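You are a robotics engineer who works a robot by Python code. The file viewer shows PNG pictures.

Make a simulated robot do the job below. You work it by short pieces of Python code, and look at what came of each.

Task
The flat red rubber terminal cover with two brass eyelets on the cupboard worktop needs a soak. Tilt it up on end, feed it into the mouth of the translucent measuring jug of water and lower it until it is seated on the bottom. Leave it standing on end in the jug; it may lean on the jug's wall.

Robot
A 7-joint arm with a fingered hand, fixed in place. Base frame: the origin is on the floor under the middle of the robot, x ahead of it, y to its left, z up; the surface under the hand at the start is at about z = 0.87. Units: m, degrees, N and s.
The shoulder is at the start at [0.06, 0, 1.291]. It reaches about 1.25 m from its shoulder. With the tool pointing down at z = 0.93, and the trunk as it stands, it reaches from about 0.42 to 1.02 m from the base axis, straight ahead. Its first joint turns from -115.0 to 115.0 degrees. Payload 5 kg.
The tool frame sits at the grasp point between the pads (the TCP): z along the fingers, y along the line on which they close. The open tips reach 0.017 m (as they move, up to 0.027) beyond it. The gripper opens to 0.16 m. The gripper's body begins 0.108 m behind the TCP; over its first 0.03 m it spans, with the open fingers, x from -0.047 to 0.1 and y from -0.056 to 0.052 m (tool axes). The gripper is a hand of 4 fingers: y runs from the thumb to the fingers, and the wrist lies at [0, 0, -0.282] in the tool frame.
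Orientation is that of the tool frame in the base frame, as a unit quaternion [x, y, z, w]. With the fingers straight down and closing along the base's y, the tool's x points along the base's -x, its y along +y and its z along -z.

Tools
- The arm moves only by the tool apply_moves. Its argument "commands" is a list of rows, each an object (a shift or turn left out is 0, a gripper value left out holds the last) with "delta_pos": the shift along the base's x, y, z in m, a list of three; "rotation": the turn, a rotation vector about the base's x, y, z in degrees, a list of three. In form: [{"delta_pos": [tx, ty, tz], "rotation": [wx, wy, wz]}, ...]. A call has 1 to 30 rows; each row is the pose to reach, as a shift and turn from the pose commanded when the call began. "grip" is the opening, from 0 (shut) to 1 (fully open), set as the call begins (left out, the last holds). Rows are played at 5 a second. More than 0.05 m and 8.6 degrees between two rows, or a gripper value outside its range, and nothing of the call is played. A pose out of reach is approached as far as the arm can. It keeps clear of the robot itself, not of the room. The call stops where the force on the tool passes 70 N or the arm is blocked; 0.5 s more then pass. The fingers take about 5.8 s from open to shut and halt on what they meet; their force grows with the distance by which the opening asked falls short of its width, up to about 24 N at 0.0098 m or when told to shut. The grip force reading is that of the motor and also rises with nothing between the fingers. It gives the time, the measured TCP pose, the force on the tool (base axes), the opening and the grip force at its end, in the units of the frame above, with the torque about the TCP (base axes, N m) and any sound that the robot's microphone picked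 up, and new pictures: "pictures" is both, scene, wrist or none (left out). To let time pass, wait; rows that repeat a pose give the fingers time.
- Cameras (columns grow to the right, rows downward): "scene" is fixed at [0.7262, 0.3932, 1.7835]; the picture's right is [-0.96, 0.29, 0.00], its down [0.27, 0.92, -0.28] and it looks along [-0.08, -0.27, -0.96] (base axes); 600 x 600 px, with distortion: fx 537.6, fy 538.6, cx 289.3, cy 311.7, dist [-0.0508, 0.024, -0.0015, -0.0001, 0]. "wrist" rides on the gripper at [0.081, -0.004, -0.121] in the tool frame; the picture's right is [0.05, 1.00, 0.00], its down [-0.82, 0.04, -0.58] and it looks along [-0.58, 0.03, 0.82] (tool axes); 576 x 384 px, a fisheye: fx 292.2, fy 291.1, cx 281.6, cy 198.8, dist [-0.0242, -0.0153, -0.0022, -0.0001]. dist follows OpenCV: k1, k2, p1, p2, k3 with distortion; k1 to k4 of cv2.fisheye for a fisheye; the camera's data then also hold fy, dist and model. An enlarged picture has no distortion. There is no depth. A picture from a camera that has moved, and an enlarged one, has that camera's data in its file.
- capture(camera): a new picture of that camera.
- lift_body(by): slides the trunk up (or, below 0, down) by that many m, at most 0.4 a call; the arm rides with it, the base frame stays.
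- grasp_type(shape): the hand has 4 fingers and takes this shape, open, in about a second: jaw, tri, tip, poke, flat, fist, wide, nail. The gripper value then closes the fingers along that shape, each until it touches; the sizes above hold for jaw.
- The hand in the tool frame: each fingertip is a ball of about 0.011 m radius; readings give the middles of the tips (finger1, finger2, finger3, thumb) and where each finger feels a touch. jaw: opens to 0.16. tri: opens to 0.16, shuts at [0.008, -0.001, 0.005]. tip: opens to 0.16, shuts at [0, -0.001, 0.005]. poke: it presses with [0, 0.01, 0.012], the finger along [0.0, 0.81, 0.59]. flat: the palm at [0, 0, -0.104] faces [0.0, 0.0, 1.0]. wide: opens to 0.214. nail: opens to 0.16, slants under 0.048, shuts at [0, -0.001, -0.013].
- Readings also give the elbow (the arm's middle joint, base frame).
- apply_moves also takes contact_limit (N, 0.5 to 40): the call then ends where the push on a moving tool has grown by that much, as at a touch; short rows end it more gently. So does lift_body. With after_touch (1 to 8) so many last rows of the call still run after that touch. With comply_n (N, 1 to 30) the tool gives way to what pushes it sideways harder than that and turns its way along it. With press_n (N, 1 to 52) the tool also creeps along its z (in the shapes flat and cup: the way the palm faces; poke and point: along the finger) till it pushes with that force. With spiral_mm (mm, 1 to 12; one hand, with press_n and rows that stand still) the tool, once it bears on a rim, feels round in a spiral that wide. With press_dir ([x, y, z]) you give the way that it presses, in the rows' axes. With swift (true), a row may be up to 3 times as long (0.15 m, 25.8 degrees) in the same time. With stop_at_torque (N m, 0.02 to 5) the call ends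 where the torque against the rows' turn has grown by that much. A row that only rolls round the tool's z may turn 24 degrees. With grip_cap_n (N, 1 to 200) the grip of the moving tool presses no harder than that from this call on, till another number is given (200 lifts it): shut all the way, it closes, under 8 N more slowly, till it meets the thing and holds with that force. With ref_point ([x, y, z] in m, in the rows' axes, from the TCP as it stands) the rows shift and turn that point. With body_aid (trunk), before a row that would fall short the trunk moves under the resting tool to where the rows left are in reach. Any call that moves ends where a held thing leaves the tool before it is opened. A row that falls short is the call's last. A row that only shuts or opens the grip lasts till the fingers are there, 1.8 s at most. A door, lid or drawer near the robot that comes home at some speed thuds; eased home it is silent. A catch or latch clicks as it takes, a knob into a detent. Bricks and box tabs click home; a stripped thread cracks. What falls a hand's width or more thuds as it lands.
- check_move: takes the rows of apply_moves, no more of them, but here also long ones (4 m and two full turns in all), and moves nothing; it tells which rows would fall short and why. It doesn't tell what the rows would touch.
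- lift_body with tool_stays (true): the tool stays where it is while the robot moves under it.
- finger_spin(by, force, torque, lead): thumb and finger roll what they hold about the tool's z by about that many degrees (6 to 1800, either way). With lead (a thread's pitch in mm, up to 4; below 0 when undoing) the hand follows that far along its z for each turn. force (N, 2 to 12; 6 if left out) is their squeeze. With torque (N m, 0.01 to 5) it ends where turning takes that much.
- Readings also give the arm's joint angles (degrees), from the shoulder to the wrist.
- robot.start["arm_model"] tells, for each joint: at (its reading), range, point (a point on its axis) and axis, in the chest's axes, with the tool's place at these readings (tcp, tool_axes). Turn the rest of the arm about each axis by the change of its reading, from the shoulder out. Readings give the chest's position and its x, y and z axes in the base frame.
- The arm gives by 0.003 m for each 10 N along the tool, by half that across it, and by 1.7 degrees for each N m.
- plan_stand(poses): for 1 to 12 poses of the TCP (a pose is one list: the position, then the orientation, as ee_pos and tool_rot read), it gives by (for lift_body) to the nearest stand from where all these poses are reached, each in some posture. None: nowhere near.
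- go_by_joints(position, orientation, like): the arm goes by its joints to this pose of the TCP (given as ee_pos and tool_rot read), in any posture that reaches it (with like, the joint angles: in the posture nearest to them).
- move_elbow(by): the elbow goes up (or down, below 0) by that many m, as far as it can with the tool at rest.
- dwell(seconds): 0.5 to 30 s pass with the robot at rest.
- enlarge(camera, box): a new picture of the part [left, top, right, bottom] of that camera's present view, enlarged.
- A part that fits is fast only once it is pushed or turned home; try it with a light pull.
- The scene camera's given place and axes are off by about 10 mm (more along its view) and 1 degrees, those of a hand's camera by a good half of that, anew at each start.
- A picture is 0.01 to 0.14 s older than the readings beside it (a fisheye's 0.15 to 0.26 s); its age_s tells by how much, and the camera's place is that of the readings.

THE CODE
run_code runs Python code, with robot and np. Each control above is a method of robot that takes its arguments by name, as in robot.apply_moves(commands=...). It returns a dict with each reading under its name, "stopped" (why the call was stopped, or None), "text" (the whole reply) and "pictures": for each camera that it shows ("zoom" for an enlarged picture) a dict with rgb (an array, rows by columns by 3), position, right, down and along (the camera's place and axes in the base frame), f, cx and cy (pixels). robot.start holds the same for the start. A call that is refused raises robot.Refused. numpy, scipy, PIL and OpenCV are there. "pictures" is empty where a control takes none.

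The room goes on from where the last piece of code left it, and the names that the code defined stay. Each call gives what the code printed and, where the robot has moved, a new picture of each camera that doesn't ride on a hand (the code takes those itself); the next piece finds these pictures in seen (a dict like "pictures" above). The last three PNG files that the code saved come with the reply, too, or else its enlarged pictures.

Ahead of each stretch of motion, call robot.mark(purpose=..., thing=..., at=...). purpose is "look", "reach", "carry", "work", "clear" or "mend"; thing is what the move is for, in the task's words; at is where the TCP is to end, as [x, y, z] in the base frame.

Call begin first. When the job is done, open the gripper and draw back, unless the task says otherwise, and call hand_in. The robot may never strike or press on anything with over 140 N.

Request:
begin()

```text
The code runs in /workdir/runs/start0.
time: 0.0
ee_pos: [0.4234, 0.3374, 1.1588]
tool_rot: [0.0, 1.0, -0.001, 0.0]
ft_force: [0.2, 0.3, -0.4]
torque: [0.02, 0.02, 0.0]
grip_width: 0.16
grip_force: 0.1
shape: jaw
fingertips: [[0.0303, 0.09, 0.0066], [0.0006, 0.0903, 0.0067], [-0.0301, 0.0902, 0.0067], [0.0004, -0.0918, 0.0037]]
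joint angles: [-31.5, 14.5, 12.6, 125.6, -4.8, 40.3, -42.5]
elbow: [0.1969, 0.0947, 1.7645]
trunk travel left (down, up): [-0.646, 0.344]
chest position: [0.0003, -0.0008, 1.2897]
chest axes: [[1.0, -0.0002, 0.0], [0.0002, 1.0, -0.0002], [0.0, 0.0002, 1.0]]
at 0 s; pictures: scene
```

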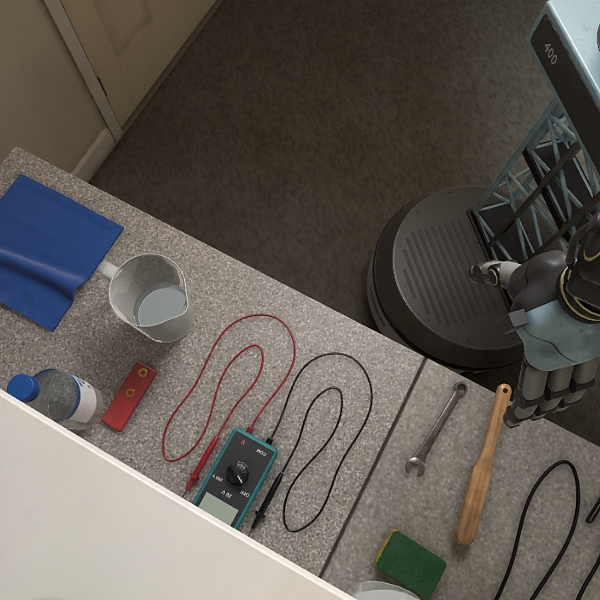

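```python
import numpy as np, cv2
from PIL import Image
print(robot.start.keys())
print(robot.start['arm_model'])
s=robot.start['pictures']['scene']
print({k:v for k,v in s.items() if k!='rgb'})
z1=robot.enlarge(camera='scene',box=[0,220,240,460])['pictures']['zoom']
z2=robot.enlarge(camera='scene',box=[80,345,180,445])['pictures']['zoom']
z3=robot.enlarge(camera='scene',box=[90,240,210,360])['pictures']['zoom']
for n,z in (('z1',z1),('z2',z2),('z3',z3)):
    print({k:v for k,v in z.items() if k!='rgb'}, z['rgb'].shape)
    Image.fromarray(z['rgb']).save(n+'.png')
```

```text
dict_keys(['stopped', 'text', 'time', 'ee_pos', 'tool_rot', 'ft_force', 'torque', 'grip_width', 'grip_force', 'shape', 'fingertips', 'joint angles', 'elbow', 'trunk travel left (down, up)', 'chest position', 'chest axes', 'pictures', 'arm_model'])
{'at': [-31.53, 14.51, 12.61, 125.6, -4.85, 40.34, -42.53], 'range': [[-112.0, 112.0], [-18.0, 155.0], [-147.0, 147.0], [2.0, 147.0], [-164.0, 164.0], [-115.0, 115.0], [-172.0, 172.0]], 'point': [[0.0599, -0.0002, -0.0999], [0.0599, -0.0003, 0.0001], [0.0919, 0.0193, 0.1451], [0.1964, 0.0944, 0.4728], [0.2858, 0.1865, 0.3883], [0.4229, 0.3359, 0.1495], [0.4229, 0.3359, 0.0795]], 'axis': [[0.0, 0.0002, -1.0], [-0.523, 0.8523, 0.0001], [0.2135, 0.1308, 0.9681], [-0.6906, 0.7212, 0.0548], [0.4376, 0.477, -0.7622], [-0.7367, 0.6762, 0.0001], [-0.0001, 0.0001, -1.0]], 'slides': [False, False, False, False, False, False, False], 'tcp': [0.4229, 0.336, -0.1323], 'tool_axes': [[-1.0, 0.0002, 0.0001], [0.0002, 1.0, 0.0001], [-0.0001, 0.0001, -1.0]]}
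{'position': array([0.7262, 0.3932, 1.7835]), 'right': array([-0.9583,  0.2858,  0.    ]), 'down': array([ 0.274 ,  0.9189, -0.2838]), 'along': array([-0.0811, -0.272 , -0.9589]), 'f': 537.6, 'cx': 289.3, 'cy': 311.7, 'fy': 538.6, 'dist': array([-0.0508,  0.024 , -0.0015, -0.0001,  0.    ]), 'model': 'radial', 'age_s': 0.078}
{'position': array([0.7262, 0.3932, 1.7835]), 'right': array([-0.9583,  0.2858,  0.    ]), 'down': array([ 0.274 ,  0.9189, -0.2838]), 'along': array([-0.0811, -0.272 , -0.9589]), 'f': 1317.8, 'cx': 720.9, 'cy': 228.5, 'age_s': 0.078} (600, 600, 3)
{'position': array([0.7262, 0.3932, 1.7835]), 'right': array([-0.9583,  0.2858,  0.    ]), 'down': array([ 0.274 ,  0.9189, -0.2838]), 'along': array([-0.0811, -0.272 , -0.9589]), 'f': 3163.8, 'cx': 1244.7, 'cy': -194.5, 'age_s': 0.078} (600, 600, 3)
{'position': array([0.7262, 0.3932, 1.7835]), 'right': array([-0.9583,  0.2858,  0.    ]), 'down': array([ 0.274 ,  0.9189, -0.2838]), 'along': array([-0.0811, -0.272 , -0.9589]), 'f': 2658.8, 'cx': 992.7, 'cy': 357.5, 'age_s': 0.078} (600, 600, 3)
at 0 s; pictures: z1.png, z2.png, z3.png
```

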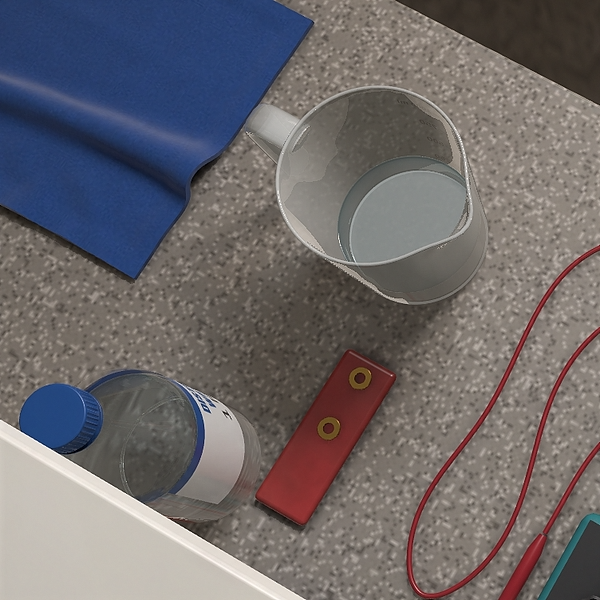

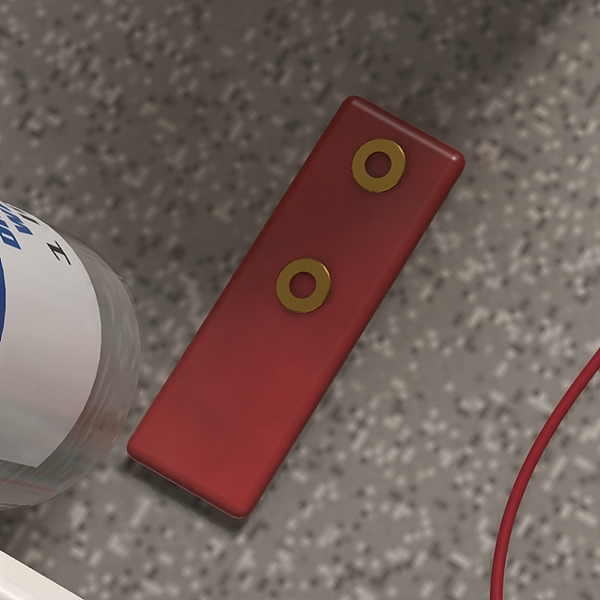

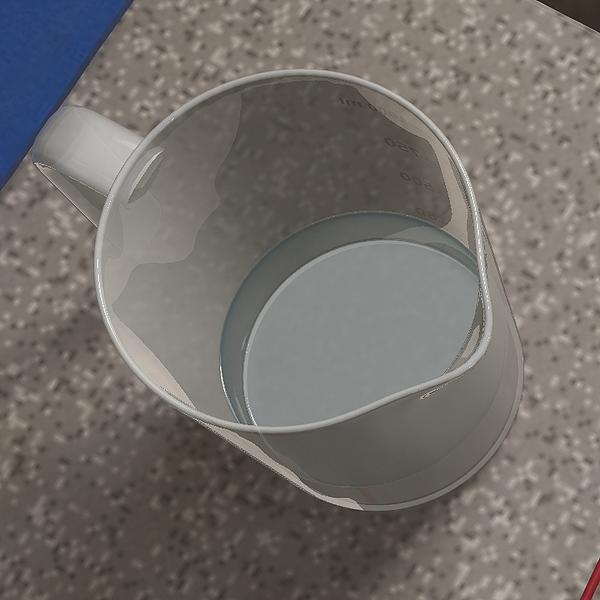

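```python
from scipy.spatial.transform import Rotation as R
def ray(c,u,v):
    K=np.array([[c['f'],0,c['cx']],[0,c.get('fy',c['f']),c['cy']],[0,0,1.]])
    p=np.array([[[u,v]]],float)
    if c.get('model')=='radial': x,y=cv2.undistortPoints(p,K,np.array(c['dist']))[0,0]
    elif c.get('model'): x,y=cv2.fisheye.undistortPoints(p,K,np.array(c['dist']))[0,0]
    else: x,y=(u-c['cx'])/c['f'],(v-c['cy'])/c['f']
    d=x*np.array(c['right'])+y*np.array(c['down'])+np.array(c['along'])
    return d/np.linalg.norm(d)
def onz(c,u,v,z):
    d=ray(c,u,v); p=np.array(c['position']); return p+d*(z-p[2])/d[2]
def proj(c,P):
    P=np.atleast_2d(P)-np.array(c['position'])
    X=np.stack([P@np.array(c['right']),P@np.array(c['down']),P@np.array(c['along'])],1)
    K=np.array([[c['f'],0,c['cx']],[0,c.get('fy',c['f']),c['cy']],[0,0,1.]])
    if c.get('model')=='radial': return cv2.projectPoints(X,np.zeros(3),np.zeros(3),K,np.array(c['dist']))[0][:,0]
    if c.get('model'): return cv2.fisheye.projectPoints(X[None],np.zeros(3),np.zeros(3),K,np.array(c['dist']))[0][0]
    return X[:,:2]/X[:,2:]*c['f']+[c['cx'],c['cy']]
np.set_printoptions(precision=4,suppress=True)
for uv in [(349,94),(467,157),(244,520),(125,452)]:
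    print('cover',onz(z2,*uv,0.88))
for uv in [(17,148),(420,355),(430,360),(599,450),(322,575)]:
    print('edge',onz(s,*uv,0.87))
for z in (0.87,1.2,1.3,1.4,1.5):
    print('cupb',z,onz(s,0,390,z),onz(s,355,599,z))
for z in (0.98,1.0,1.02,1.04):
    print('rim',z,[onz(z3,*uv,z) for uv in [(97,270),(300,72),(484,260),(270,430)]])
print('base',[onz(z3,*uv,0.87) for uv in [(524,380),(380,511),(243,380),(390,240)]])
w=robot.capture(camera='wrist')['pictures']['wrist']
print({k:v for k,v in w.items() if k!='rgb'})
Image.fromarray(w['rgb']).resize((1152,768)).save('w.png')
Image.fromarray(s['rgb']).resize((1200,1200),Image.LANCZOS).save('s.png')
```

```text
cover [0.9236 0.1463 0.88  ]
cover [0.8949 0.1741 0.88  ]
cover [0.9769 0.2564 0.88  ]
cover [1.0052 0.2285 0.88  ]
edge [ 1.0688 -0.3422  0.87  ]
edge [0.4538 0.2741 0.87  ]
edge [0.4402 0.2874 0.87  ]
edge [0.221  0.5138 0.87  ]
edge [0.7226 0.5601 0.87  ]
cupb 0.87 [1.1666 0.1267 0.87  ] [0.6839 0.6079 0.87  ]
cupb 1.2 [1.0075 0.2229 1.2   ] [0.6992 0.5304 1.2   ]
cupb 1.3 [0.9593 0.2521 1.3   ] [0.7038 0.5069 1.3   ]
cupb 1.4 [0.9111 0.2813 1.4   ] [0.7084 0.4833 1.4   ]
cupb 1.5 [0.8629 0.3105 1.5   ] [0.7131 0.4598 1.5   ]
rim 0.98 [array([0.9231, 0.056 , 0.98  ]), array([0.8466, 0.008 , 0.98  ]), array([0.8043, 0.0879, 0.98  ]), array([0.8815, 0.1234, 0.98  ])]
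rim 1.0 [array([0.9182, 0.0644, 1.    ]), array([0.8436, 0.0176, 1.    ]), array([0.8024, 0.0955, 1.    ]), array([0.8777, 0.1301, 1.    ])]
rim 1.02 [array([0.9133, 0.0728, 1.02  ]), array([0.8406, 0.0271, 1.02  ]), array([0.8004, 0.1031, 1.02  ]), array([0.8738, 0.1368, 1.02  ])]
rim 1.04 [array([0.9084, 0.0812, 1.04  ]), array([0.8376, 0.0367, 1.04  ]), array([0.7985, 0.1107, 1.04  ]), array([0.8699, 0.1435, 1.04  ])]
base [array([0.8119, 0.0942, 0.87  ]), array([0.8719, 0.1264, 0.87  ]), array([0.9081, 0.0655, 0.87  ]), array([0.8459, 0.0289, 0.87  ])]
{'position': array([0.3416, 0.3314, 1.2783]), 'right': array([-0.0508,  0.9987,  0.0001]), 'down': array([0.8161, 0.0414, 0.5765]), 'along': array([ 0.5757,  0.0294, -0.8171]), 'f': 292.2, 'cx': 281.6, 'cy': 198.8, 'fy': 291.1, 'dist': array([-0.0242, -0.0153, -0.0022, -0.0001]), 'model': 'fisheye', 'age_s': 0.172}
at 0 s; pictures: w.png, s.png
```

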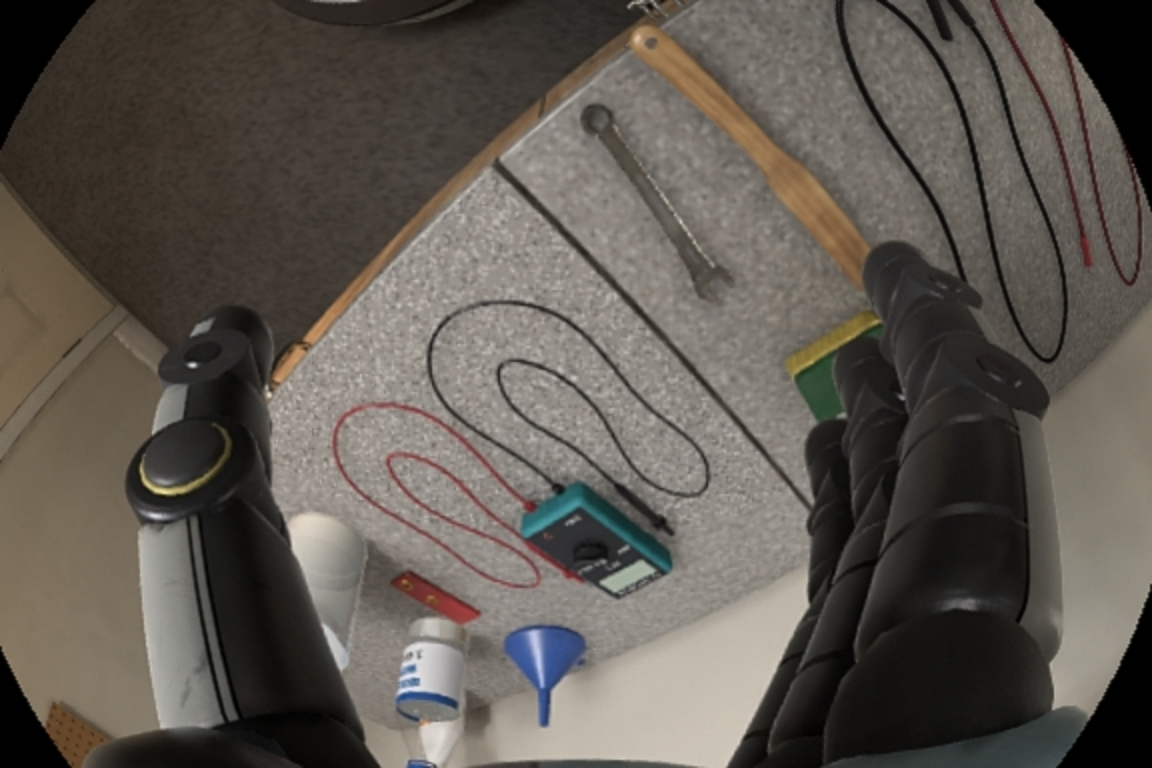

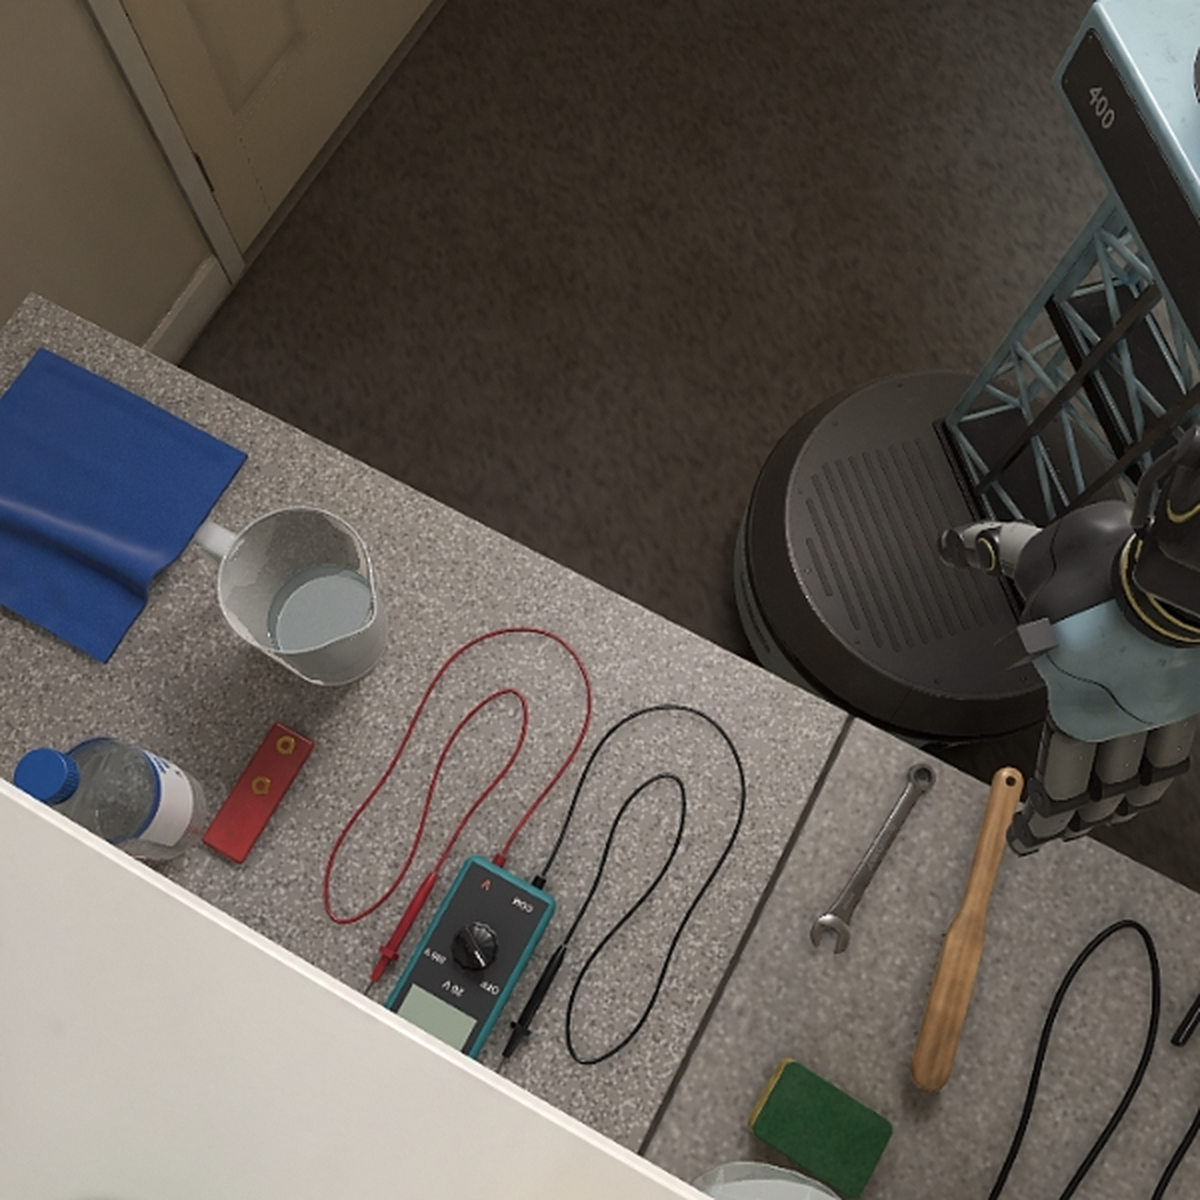

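```python
w1=robot.enlarge(camera='wrist',box=[185,268,249,332])['pictures']['zoom']
w2=robot.enlarge(camera='wrist',box=[125,240,269,384])['pictures']['zoom']
z4=robot.enlarge(camera='scene',box=[420,240,600,440])['pictures']['zoom']
for n,z in (('w1',w1),('w2',w2),('z4',z4)):
    print({k:v for k,v in z.items() if k!='rgb'}, z['rgb'].shape)
    Image.fromarray(z['rgb']).resize((z['rgb'].shape[1]*2,z['rgb'].shape[0]*2),Image.LANCZOS).save(n+'.png')
```

```text
{'position': array([0.3416, 0.3314, 1.2783]), 'right': array([-0.0508,  0.9987,  0.0001]), 'down': array([0.8161, 0.0414, 0.5765]), 'along': array([ 0.5757,  0.0294, -0.8171]), 'f': 2090.6, 'cx': 799.5, 'cy': -509.9, 'age_s': 0.172} (576, 576, 3)
{'position': array([0.3416, 0.3314, 1.2783]), 'right': array([-0.0508,  0.9987,  0.0001]), 'down': array([0.8161, 0.0414, 0.5765]), 'along': array([ 0.5757,  0.0294, -0.8171]), 'f': 782.5, 'cx': 594.4, 'cy': -111.8, 'age_s': 0.172} (576, 576, 3)
{'position': array([0.7262, 0.3932, 1.7835]), 'right': array([-0.9583,  0.2858,  0.    ]), 'down': array([ 0.274 ,  0.9189, -0.2838]), 'along': array([-0.0811, -0.272 , -0.9589]), 'f': 1588.6, 'cx': -352.0, 'cy': 213.8, 'age_s': 0.078} (600, 600, 3)
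at 0 s; pictures: w1.png, w2.png, z4.png
```

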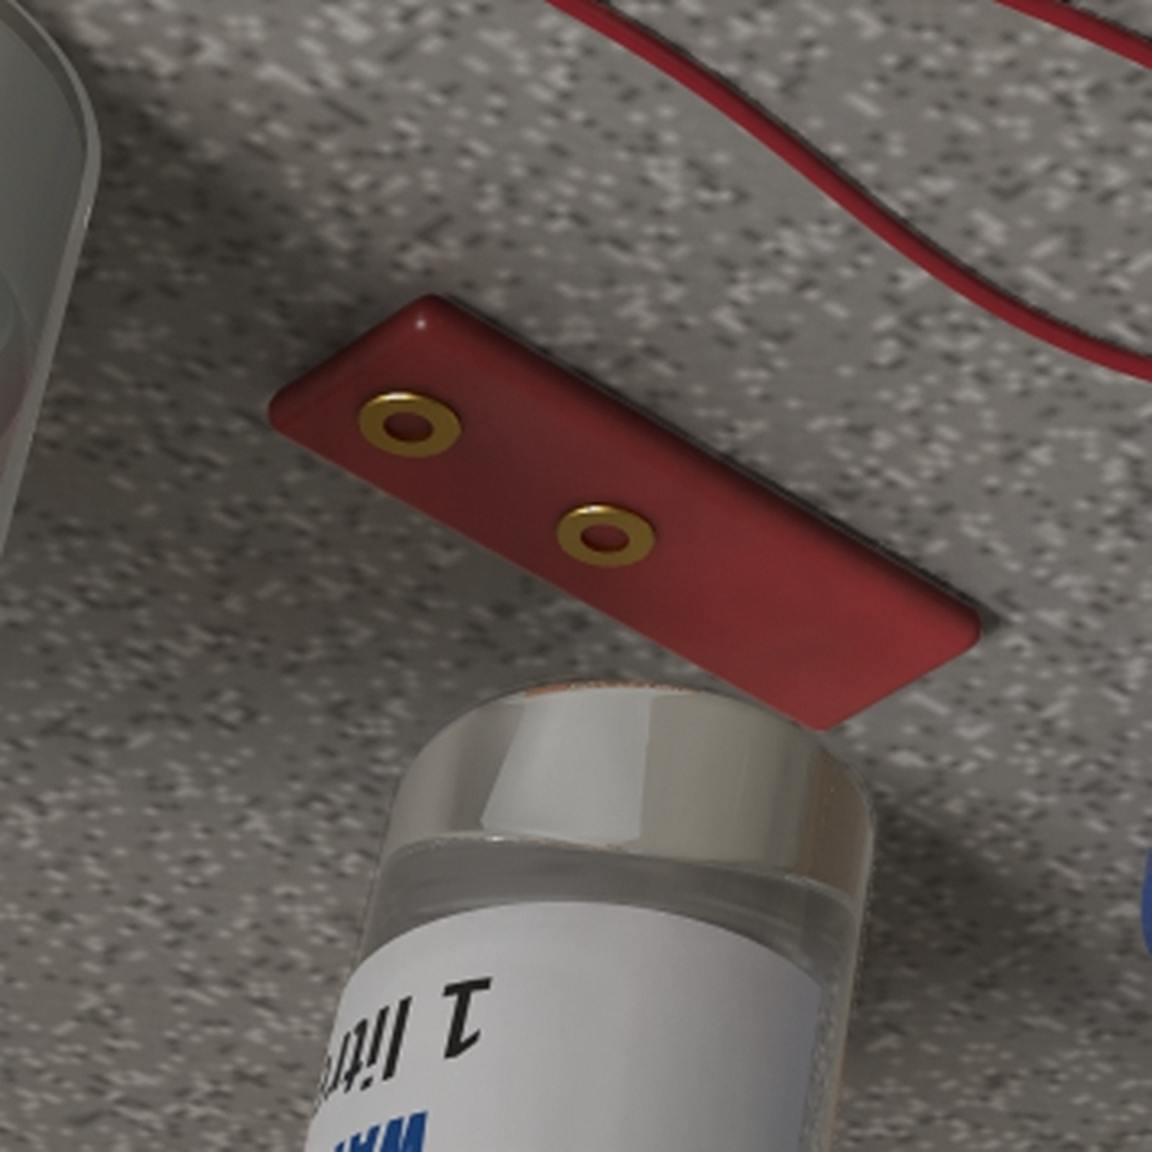

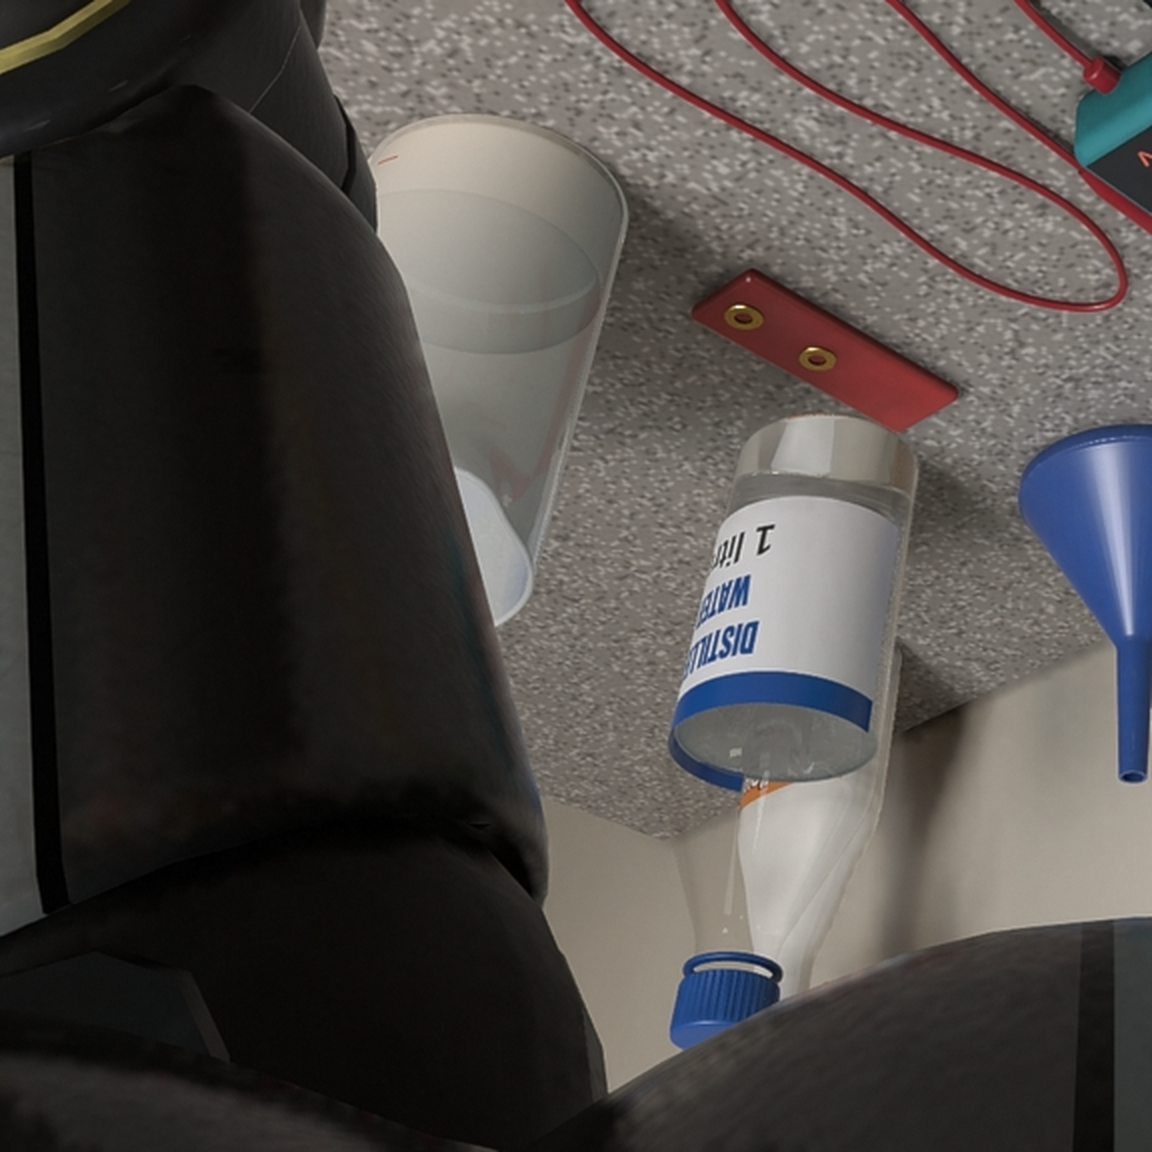

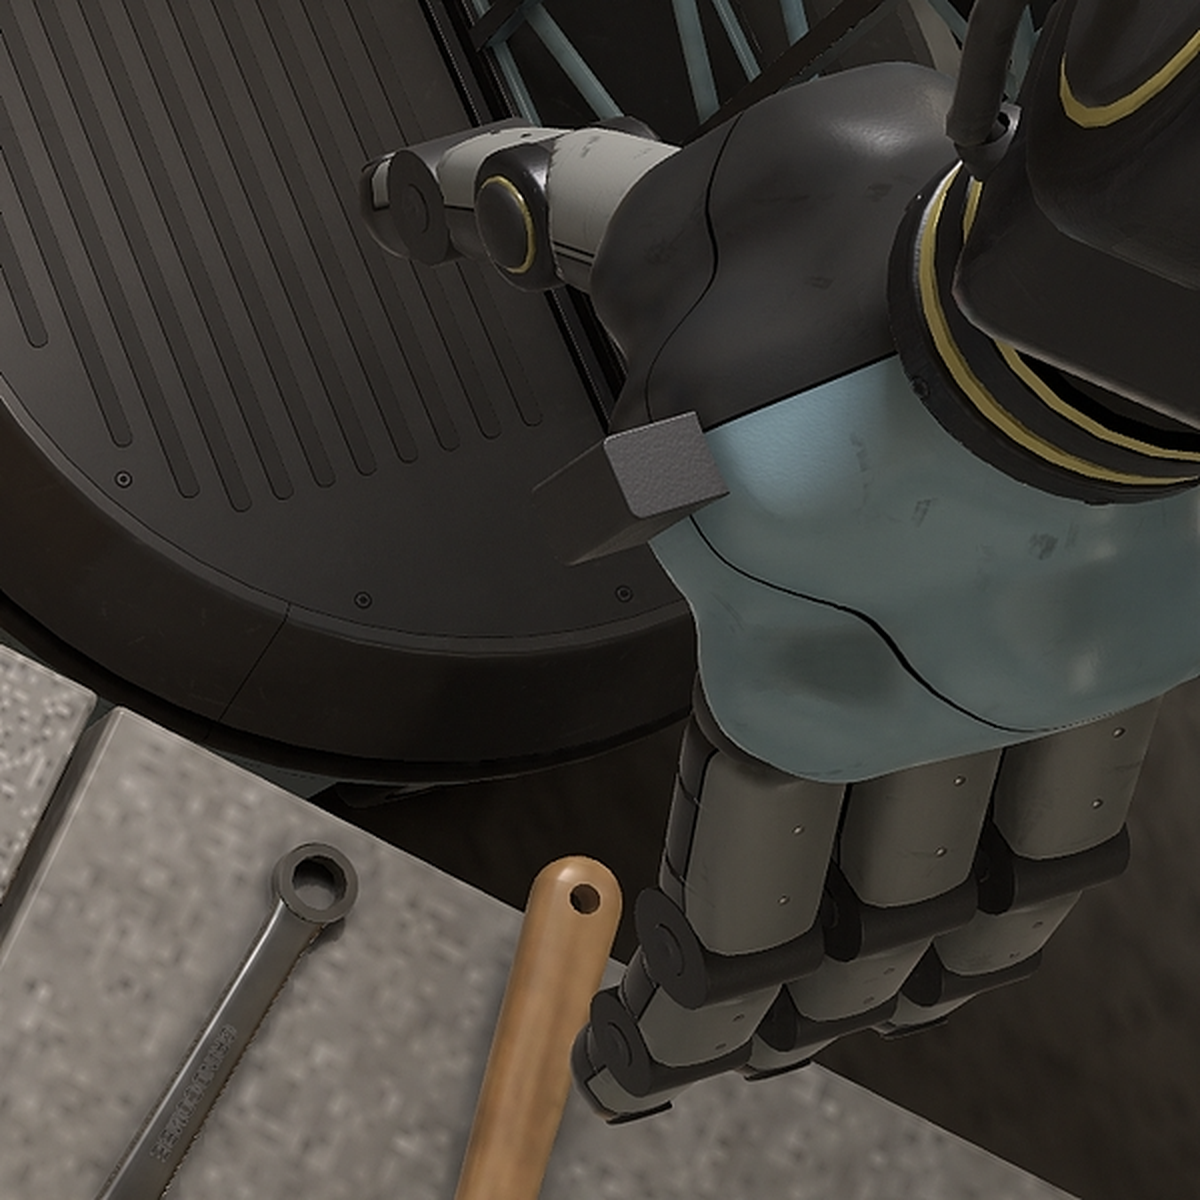

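```python
def tri(obs):
    A=np.zeros((3,3));b=np.zeros(3);L=[]
    for c,u,v in obs:
        d=ray(c,u,v);p=np.array(c['position']);M=np.eye(3)-np.outer(d,d);A+=M;b+=M@p;L.append((M,p))
    X=np.linalg.solve(A,b)
    return X,[round(float(np.linalg.norm(M@(X-p))),4) for M,p in L]
q=np.sqrt(.5)
U=np.array([q,-q,0]);D=np.array([q,q,0]);Z=np.array([0,0,1.])
B=np.stack([U,D,Z],1)
def ud(P): return np.asarray(P)@B
def xy(p): return np.asarray(p)@B.T
for n,o in dict(e1=[(z2,378,165),(w1,410/2,426/2)],e2=[(z2,303,285),(w1,605/2,537/2)],cap=[(z1,52,416),(w2,722/2,1030/2)]).items():
    X,e=tri(o);print(n,X,ud(X),e)
for uv in [(410,426),(605,537),(268,420),(421,322),(980,640),(822,732),(430,293)]:
    print(uv,ud(onz(w1,uv[0]/2,uv[1]/2,0.877)))
for uv in [(378,165),(303,285),(349,94),(467,157),(244,520),(125,452)]:
    print(uv,ud(onz(z2,*uv,0.877)))
def circ(P):
    P=np.array(P)[:,:2];A=np.c_[2*P,np.ones(len(P))];x=np.linalg.lstsq(A,(P**2).sum(1),rcond=None)[0]
    r=np.sqrt(x[2]+x[0]**2+x[1]**2);return x[:2],round(r,4),np.abs(np.linalg.norm(P-x[:2],axis=1)-r).max().round(4)
rim=[(98,270),(112,195),(160,125),(230,83),(305,72),(380,90),(440,135),(115,335),(160,392),(225,424),(280,430)]
for z in (1.0,1.01,1.02,1.03): print(z,circ([ud(onz(z3,*p,z)) for p in rim]))
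print('base s',circ([ud(onz(z3,*p,0.872)) for p in [(524,380),(515,425),(485,470),(440,499),(380,511)]]))
print('base w',circ([ud(onz(w2,p[0]/2,p[1]/2,0.871)) for p in [(372,155),(410,122),(470,113),(540,127),(600,165),(627,205)]]))
print('bottle w',circ([ud(onz(w1,p[0]/2,p[1]/2,0.873)) for p in [(400,775),(450,720),(530,688),(620,679),(720,690),(810,730),(868,795)]]))
print('bottle s',circ([ud(onz(z2,*p,0.875)) for p in [(125,290),(141,345),(135,400),(100,460),(50,497),(0,510)]]))
print('wall',ud(onz(w2,670/2,838/2,0.87)),ud(onz(w2,1110/2,645/2,0.87)), ud(onz(w,800/2,568/2,0.87)))
print('lead',[ud(onz(z1,*p,0.872)) for p in [(598,248),(520,345),(470,435),(410,540),(440,597)]])
```

```text
e1 [0.9229 0.1686 0.867 ] [0.5334 0.7718 0.867 ] [0.0027, 0.0027]
e2 [0.951  0.1969 0.8669] [0.5333 0.8117 0.8669] [0.0029, 0.0029]
cap [1.0391 0.1956 1.0799] [0.5964 0.8731 1.0799] [0.0039, 0.0039]
(410, 426) [0.5183 0.7662 0.877 ]
(605, 537) [0.5179 0.8051 0.877 ]
(268, 420) [0.5334 0.7505 0.877 ]
(421, 322) [0.4968 0.7512 0.877 ]
(980, 640) [0.494  0.8643 0.877 ]
(822, 732) [0.5327 0.8645 0.877 ]
(430, 293) [0.4903 0.7477 0.877 ]
(378, 165) [0.5319 0.77   0.877 ]
(303, 285) [0.532  0.8094 0.877 ]
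(349, 94) [0.5507 0.7564 0.877 ]
(467, 157) [0.5106 0.7558 0.877 ]
(244, 520) [0.5104 0.8724 0.877 ]
(125, 452) [0.5503 0.8726 0.877 ]
1.0 (array([0.556 , 0.6604]), np.float64(0.0587), np.float64(0.0005))
1.01 (array([0.5519, 0.662 ]), np.float64(0.058), np.float64(0.0005))
1.02 (array([0.5478, 0.6637]), np.float64(0.0572), np.float64(0.0004))
1.03 (array([0.5438, 0.6654]), np.float64(0.0565), np.float64(0.0004))
base s (array([0.5468, 0.6644]), np.float64(0.0463), np.float64(0.0002))
base w (array([0.5386, 0.6587]), np.float64(0.0498), np.float64(0.0006))
bottle w (array([0.5799, 0.8643]), np.float64(0.0407), np.float64(0.0008))
bottle s (array([0.5946, 0.8701]), np.float64(0.0394), np.float64(0.0002))
wall [0.9692 1.0671 0.87  ] [0.6049 1.076  0.87  ] [0.1571 1.0728 0.87  ]
lead [array([0.4345, 0.609 , 0.872 ]), array([0.4474, 0.6965, 0.872 ]), array([0.4453, 0.767 , 0.872 ]), array([0.444 , 0.8465, 0.872 ]), array([0.4066, 0.8684, 0.872 ])]
at 0 s; pictures: none, as the robot has not moved
```

```python
def zoom(cam,box,name,sc=1.5):
    z=robot.enlarge(camera=cam,box=box)['pictures']['zoom']
    Image.fromarray(z['rgb']).resize((int(z['rgb'].shape[1]*sc),int(z['rgb'].shape[0]*sc)),Image.LANCZOS).save(name+'.png')
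    return z
a=zoom('wrist',[390,105,530,245],'a')
b=zoom('scene',[495,370,565,440],'b')
c=zoom('wrist',[190,280,222,312],'c')
print({k:v for k,v in c.items() if k!='rgb'})
print('funnel',circ([ud(onz(w,p[0]/2,p[1]/2,0.865)) for p in [(503,642),(520,628),(545,624),(570,628),(586,640)]]))
print('spout',ud(onz(z3,480,358,1.02)),onz(z3,480,358,1.02),'handle',ud(onz(z3,45,128,1.005)),onz(z3,45,128,1.005))
```

```text
{'position': array([0.3416, 0.3314, 1.2783]), 'right': array([-0.0508,  0.9987,  0.0001]), 'down': array([0.8161, 0.0414, 0.5765]), 'along': array([ 0.5757,  0.0294, -0.8171]), 'f': 2148.7, 'cx': 887.9, 'cy': -485.5, 'age_s': 0.172}
funnel (array([0.5004, 0.9856]), np.float64(0.0578), np.float64(0.0009))
spout [0.4779 0.6659 1.02  ] [0.8088 0.1329 1.02  ] handle [0.642  0.6641 1.005 ] [0.9235 0.0156 1.005 ]
at 0 s; pictures: a.png, b.png, c.png
```

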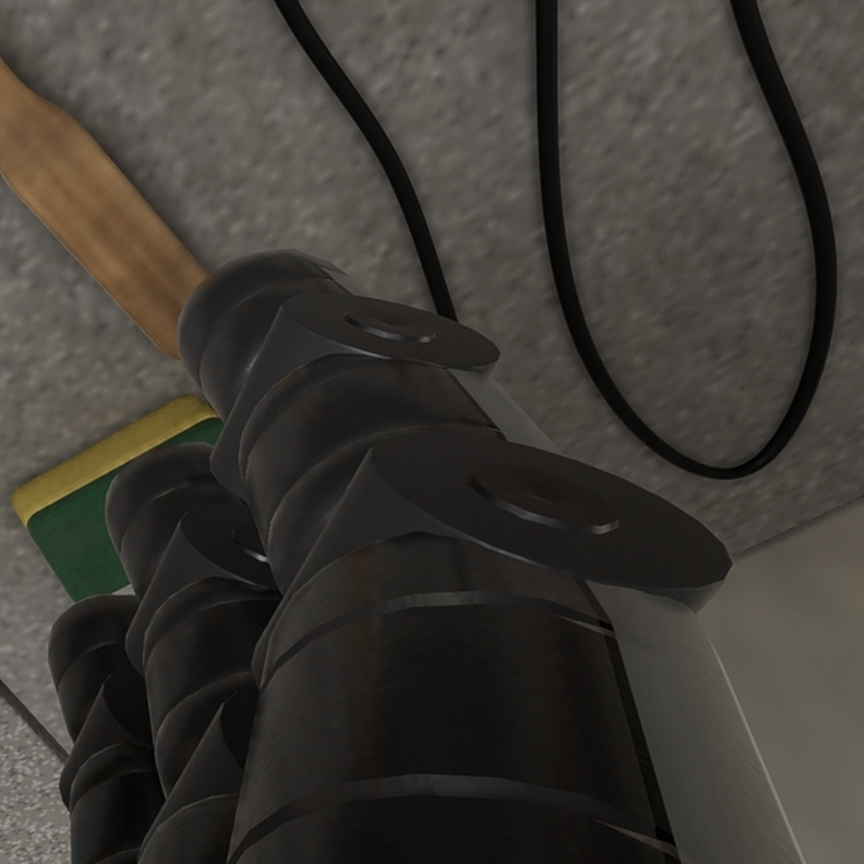

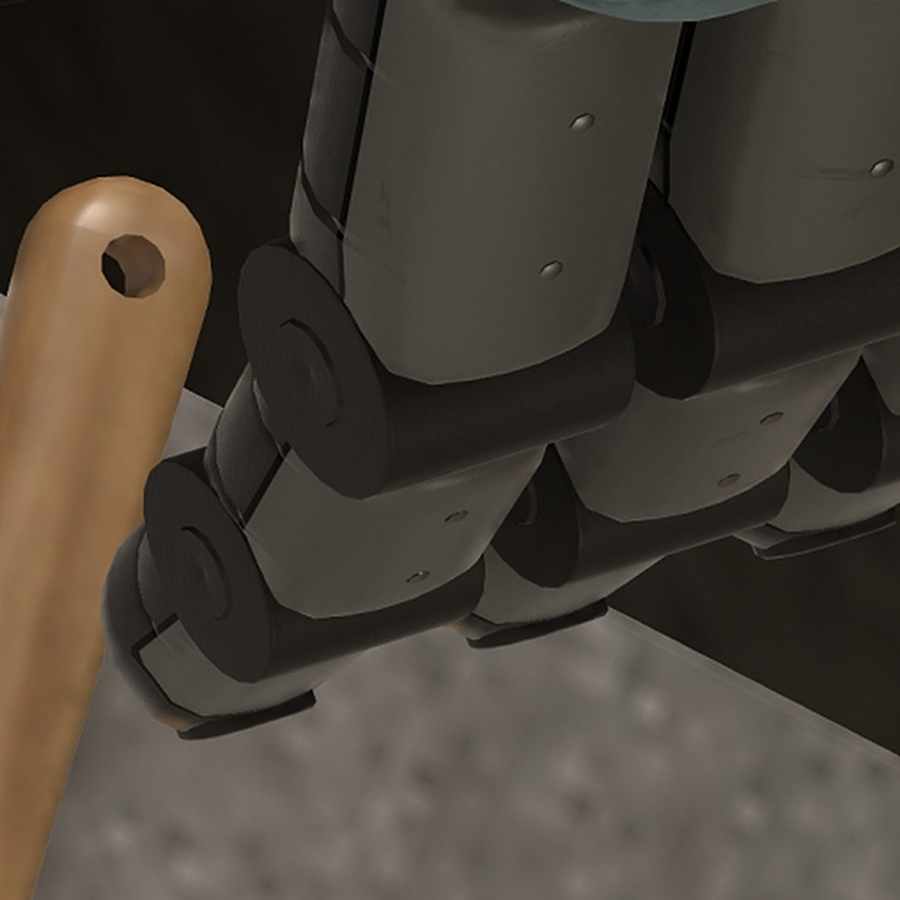

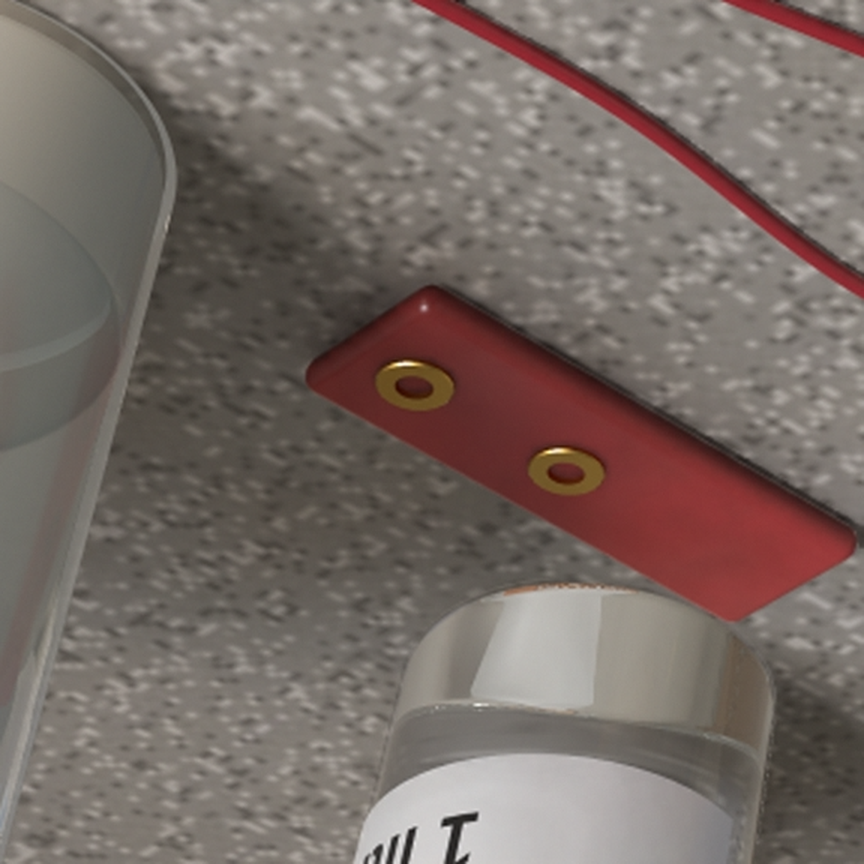

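```python
def ortho(c,z,u0=0.1,u1=0.75,d0=0.45,d1=1.0,res=0.0007,grid=True):
    us=np.arange(u0,u1,res);ds=np.arange(d1,d0,-res)
    UU,DD=np.meshgrid(us,ds);P=xy(np.stack([UU.ravel(),DD.ravel(),np.full(UU.size,z)],1))
    px=proj(c,P).reshape(len(ds),len(us),2).astype(np.float32)
    im=cv2.remap(c['rgb'],px[...,0],px[...,1],cv2.INTER_CUBIC)
    if grid:
        for u in np.arange(np.ceil(u0*20)/20,u1,0.05):
            x=int((u-u0)/res);cv2.line(im,(x,0),(x,im.shape[0]),(255,255,0),1);cv2.putText(im,'%.2f'%u,(x+2,12),0,0.4,(255,0,255))
        for d in np.arange(np.ceil(d0*20)/20,d1,0.05):
            y=int((d1-d)/res);cv2.line(im,(0,y),(im.shape[1],y),(255,255,0),1);cv2.putText(im,'%.2f'%d,(2,y-2),0,0.4,(255,0,255))
    return im
Image.fromarray(ortho(s,0.868)).save('o.png')
def Rud(x,y): 
    x=xy(x);y=xy(y);return R.from_matrix(np.stack([x,y,np.cross(x,y)],1))
R1=Rud([0,1,0],[1,0,0])
R2a=Rud([-1,0,0],[0,0,1]);R3a=Rud([-1,0,0],[0,1,0])
R2b=Rud([1,0,0],[0,0,-1]);R3b=Rud([1,0,0],[0,-1,0])
cur_p=np.array(robot.start['ee_pos']);cur_R=R.from_quat(robot.start['tool_rot'])
def row(p,Rr): return dict(delta_pos=[float(v) for v in (p-cur_p)],rotation=[float(v) for v in (Rr*cur_R.inv()).as_rotvec(degrees=True)])
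for R2,R3 in ((R2a,R3a),(R2b,R3b)):
    seq=[([.36,.76,1.02],R1),([.53,.777,.87],R1),([.33,.777,.92],R1),([.31,.497,.87],R1),([.31,.43,.87],R2),([.31,.485,.87],R2),([.40,.52,1.1],R3),([.548,.664,1.15],R3),([.548,.664,.98],R3)]
    print(robot.check_move(commands=[row(xy(p),r) for p,r in seq]))
```

```text
{'stopped': None, 'text': 'every row is in reach\nfingertips at the last pose, as now bent (base frame): [[0.899, 0.166, 0.973], [0.92, 0.144, 0.973], [0.941, 0.123, 0.973], [0.791, 0.016, 0.975]]', 'every row is in reach': '', 'fingertips at the last pose, as now bent (base frame)': [[0.899, 0.166, 0.973], [0.92, 0.144, 0.973], [0.941, 0.123, 0.973], [0.791, 0.016, 0.975]], 'pictures': {}}
{'stopped': None, 'text': "would fall short: row 5, 6, 7, 8, 9 (row 5: the arm would meet the robot's body; short by 0.011 m and 44.0 degrees; another posture of the arm reaches the last pose; with body_aid the robot looks for a place from which the rows are in reach)\nfingertips at the last pose, as now bent (base frame): [[0.814, -0.004, 0.973], [0.793, 0.017, 0.973], [0.772, 0.038, 0.973], [0.922, 0.146, 0.975]]", 'would fall short': "row 5, 6, 7, 8, 9 (row 5: the arm would meet the robot's body; short by 0.011 m and 44.0 degrees; another posture of the arm reaches the last pose; with body_aid the robot looks for a place from which the rows are in reach)", 'fingertips at the last pose, as now bent (base frame)': [[0.814, -0.004, 0.973], [0.793, 0.017, 0.973], [0.772, 0.038, 0.973], [0.922, 0.146, 0.975]], 'pictures': {}}
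at 0 s; pictures: scene, o.png
```

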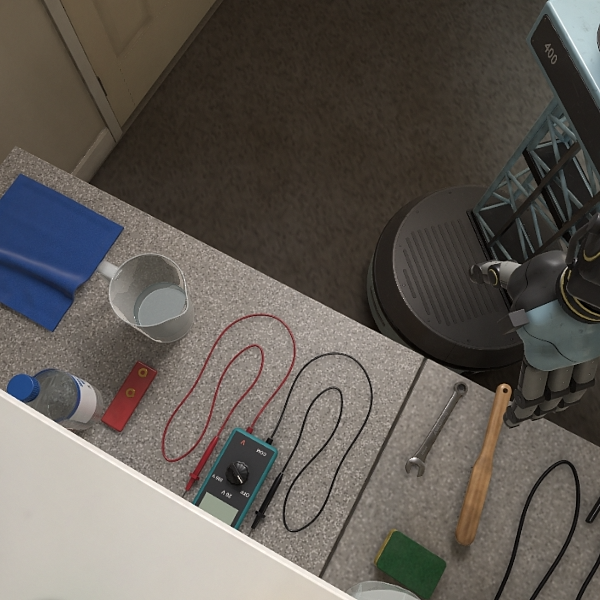

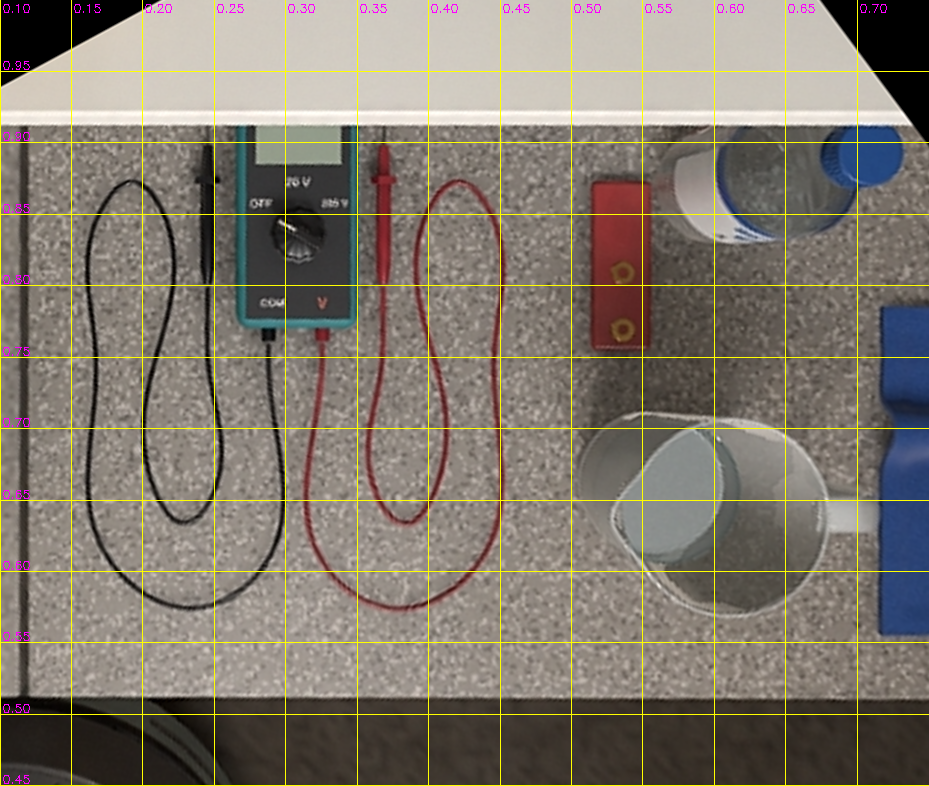

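```python
from scipy.spatial.transform import Slerp
from scipy.interpolate import CubicSpline, PchipInterpolator
def tiles(cam,boxes): return [robot.enlarge(camera=cam,box=b)['pictures']['zoom'] for b in boxes]
ST=tiles('scene',[[x,y,x+120,y+120] for x in (60,160,260,330) for y in (230,330,430)])
WT0=tiles('wrist',[[x,y,x+110,y+110] for x in (140,220,300) for y in (80,160,230)])
pose0=(np.array(robot.start['ee_pos']),R.from_quat(robot.start['tool_rot']))
cmd_p=cur_p.copy();cmd_R=cur_R
def show(r):
    print(r['text']);print('ud',ud(r['ee_pos']))
def mkrows(P,Rs):
    return [dict(delta_pos=[float(v) for v in (p-cmd_p)],rotation=[float(v) for v in (r*cmd_R.inv()).as_rotvec(degrees=True)]) for p,r in zip(P,Rs)]
def path(wps,n,ts=None):
    # smooth path through waypoints (u,d,z),R with eased ends
    P=np.array([cmd_p]+[xy(p) for p,_ in wps]);Rs=R.concatenate([cmd_R]+[r for _,r in wps])
    if ts is None:
        L=[max(np.linalg.norm(P[i+1]-P[i]),(Rs[i+1]*Rs[i].inv()).magnitude()*0.25,1e-5) for i in range(len(wps))]
        ts=np.r_[0,np.cumsum(L)]/sum(L)
    t=np.arange(1,n+1)/n;a=0.25
    e=np.where(t<a,t*t/(2*a),np.where(t>1-a,1-a-(1-t)**2/(2*a),t-a/2))/(1-a);e=np.clip(e,0,ts[-1])
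    return xy(PchipInterpolator(ts,ud(P))(e)),Slerp(ts,Rs)(e)
def play(P,Rs,**kw):
    global cmd_p,cmd_R,last
    r=robot.apply_moves(commands=mkrows(P,Rs),**kw);last=r
    if r['stopped'] or 'press_n' in kw or np.linalg.norm(np.array(r['ee_pos'])-P[-1])>0.004:
        cmd_p=np.array(r['ee_pos']);cmd_R=R.from_quat(r['tool_rot'])
    else: cmd_p=np.array(P[-1]);cmd_R=Rs[len(P)-1]
    show(r);return r
def go(wps,n,ts=None,**kw): return play(*path(wps,n,ts),**kw)
def mark(purpose,thing,p): robot.mark(purpose=purpose,thing=thing,at=[float(v) for v in xy(p)])
COVER='flat red rubber terminal cover'
mark('reach',COVER,[.53,.777,.87])
show(robot.grasp_type(shape='nail'))
r=go([([.39,.775,1.02],R1)],24,grip=0.3,pictures='wrist')
wA=r['pictures']['wrist'];poseA=(np.array(r['ee_pos']),R.from_quat(r['tool_rot']))
Image.fromarray(wA['rgb']).resize((1152,768),Image.LANCZOS).save('w.png')
```

```text
time: 0.9
ee_pos: [0.4233, 0.3376, 1.1588]
tool_rot: [0.0, 1.0, -0.001, 0.0]
ft_force: [-0.5, -0.2, -0.7]
torque: [0.0, 0.02, -0.02]
grip_width: 0.16
grip_force: 0.1
shape: nail
fingertips: [[0.0315, 0.1177, -0.0084], [0.0006, 0.0903, 0.0067], [-0.0294, 0.1184, -0.0084], [0.0002, -0.0932, 0.0048]]
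joint angles: [-31.5, 14.5, 12.6, 125.6, -4.8, 40.3, -42.5]
elbow: [0.1969, 0.0947, 1.7645]
trunk travel left (down, up): [-0.646, 0.344]
chest position: [0.0003, -0.0008, 1.2897]
chest axes: [[1.0, 0.0001, -0.0001], [-0.0001, 1.0, -0.0002], [0.0001, 0.0002, 1.0]]
ud [0.0606 0.538  1.1588]
time: 6.1
ee_pos: [0.8234, 0.2719, 1.0203]
tool_rot: [0.924, 0.381, 0.002, -0.001]
ft_force: [0.5, 0.4, -0.1]
torque: [0.03, 0.02, -0.02]
grip_width: 0.0485
grip_force: 0.0
shape: nail
fingertips: [[0.0296, 0.1254, -0.0156], [-0.0002, 0.0342, -0.0118], [-0.0299, 0.1252, -0.0152], [-0.0007, -0.0358, -0.014]]
joint angles: [-31.3, 54.5, -20.0, 76.3, 20.5, 52.4, 51.6]
elbow: [0.4377, 0.2127, 1.5482]
joints allow a turn about the tool's z of: [140.0, -270.0]
trunk travel left (down, up): [-0.646, 0.344]
chest position: [0.0004, -0.001, 1.29]
chest axes: [[1.0, 0.0, -0.0001], [0.0, 1.0, -0.0001], [0.0001, 0.0001, 1.0]]
ud [0.39   0.7745 1.0203]
at 6 s; pictures: scene, w.png
```

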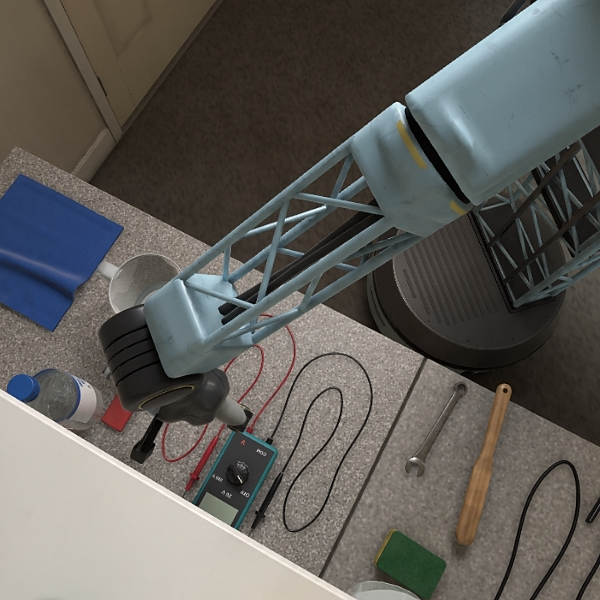

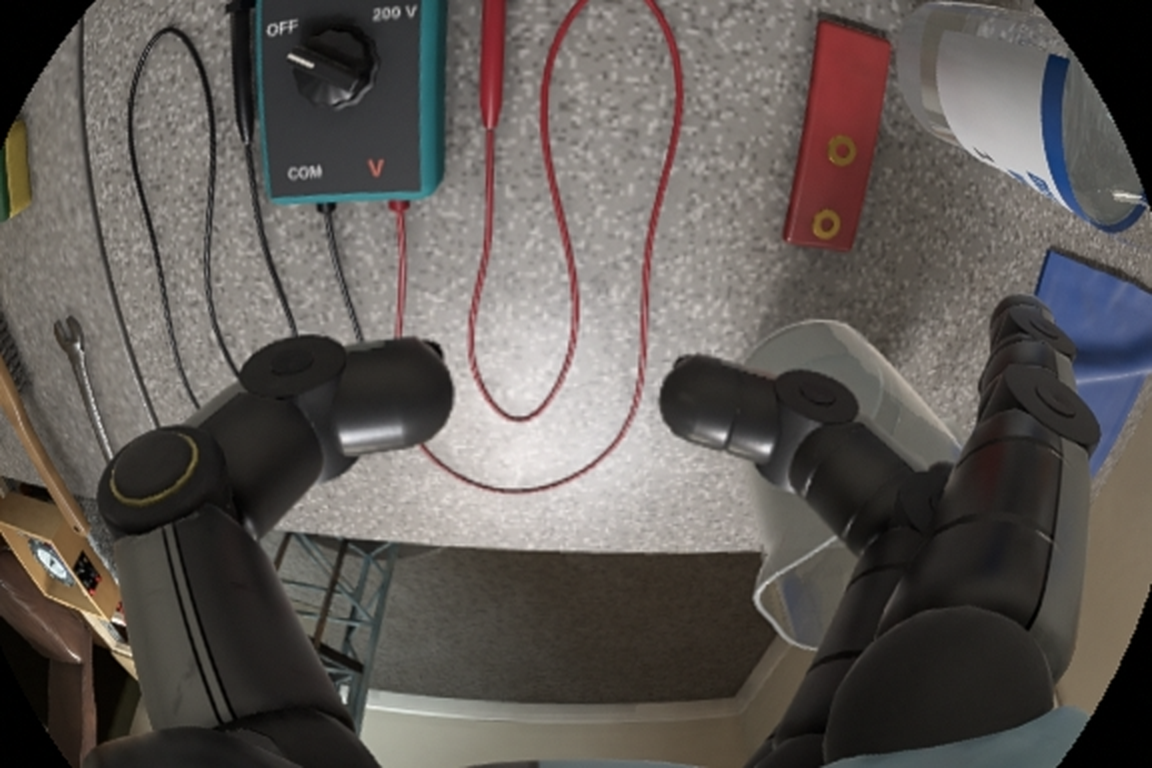

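```python
WT1=tiles('wrist',[[x,y,x+130,y+130] for x in (30,130,230,330,410) for y in (0,80,160)])
a=zoom('wrist',[150,120,410,270],'a',2)
b=zoom('wrist',[355,0,490,135],'b',2)
c=zoom('scene',[80,280,280,480],'c')
aA,bA,cA=a,b,c
```

```text
at 6 s; pictures: a.png, b.png, c.png
```

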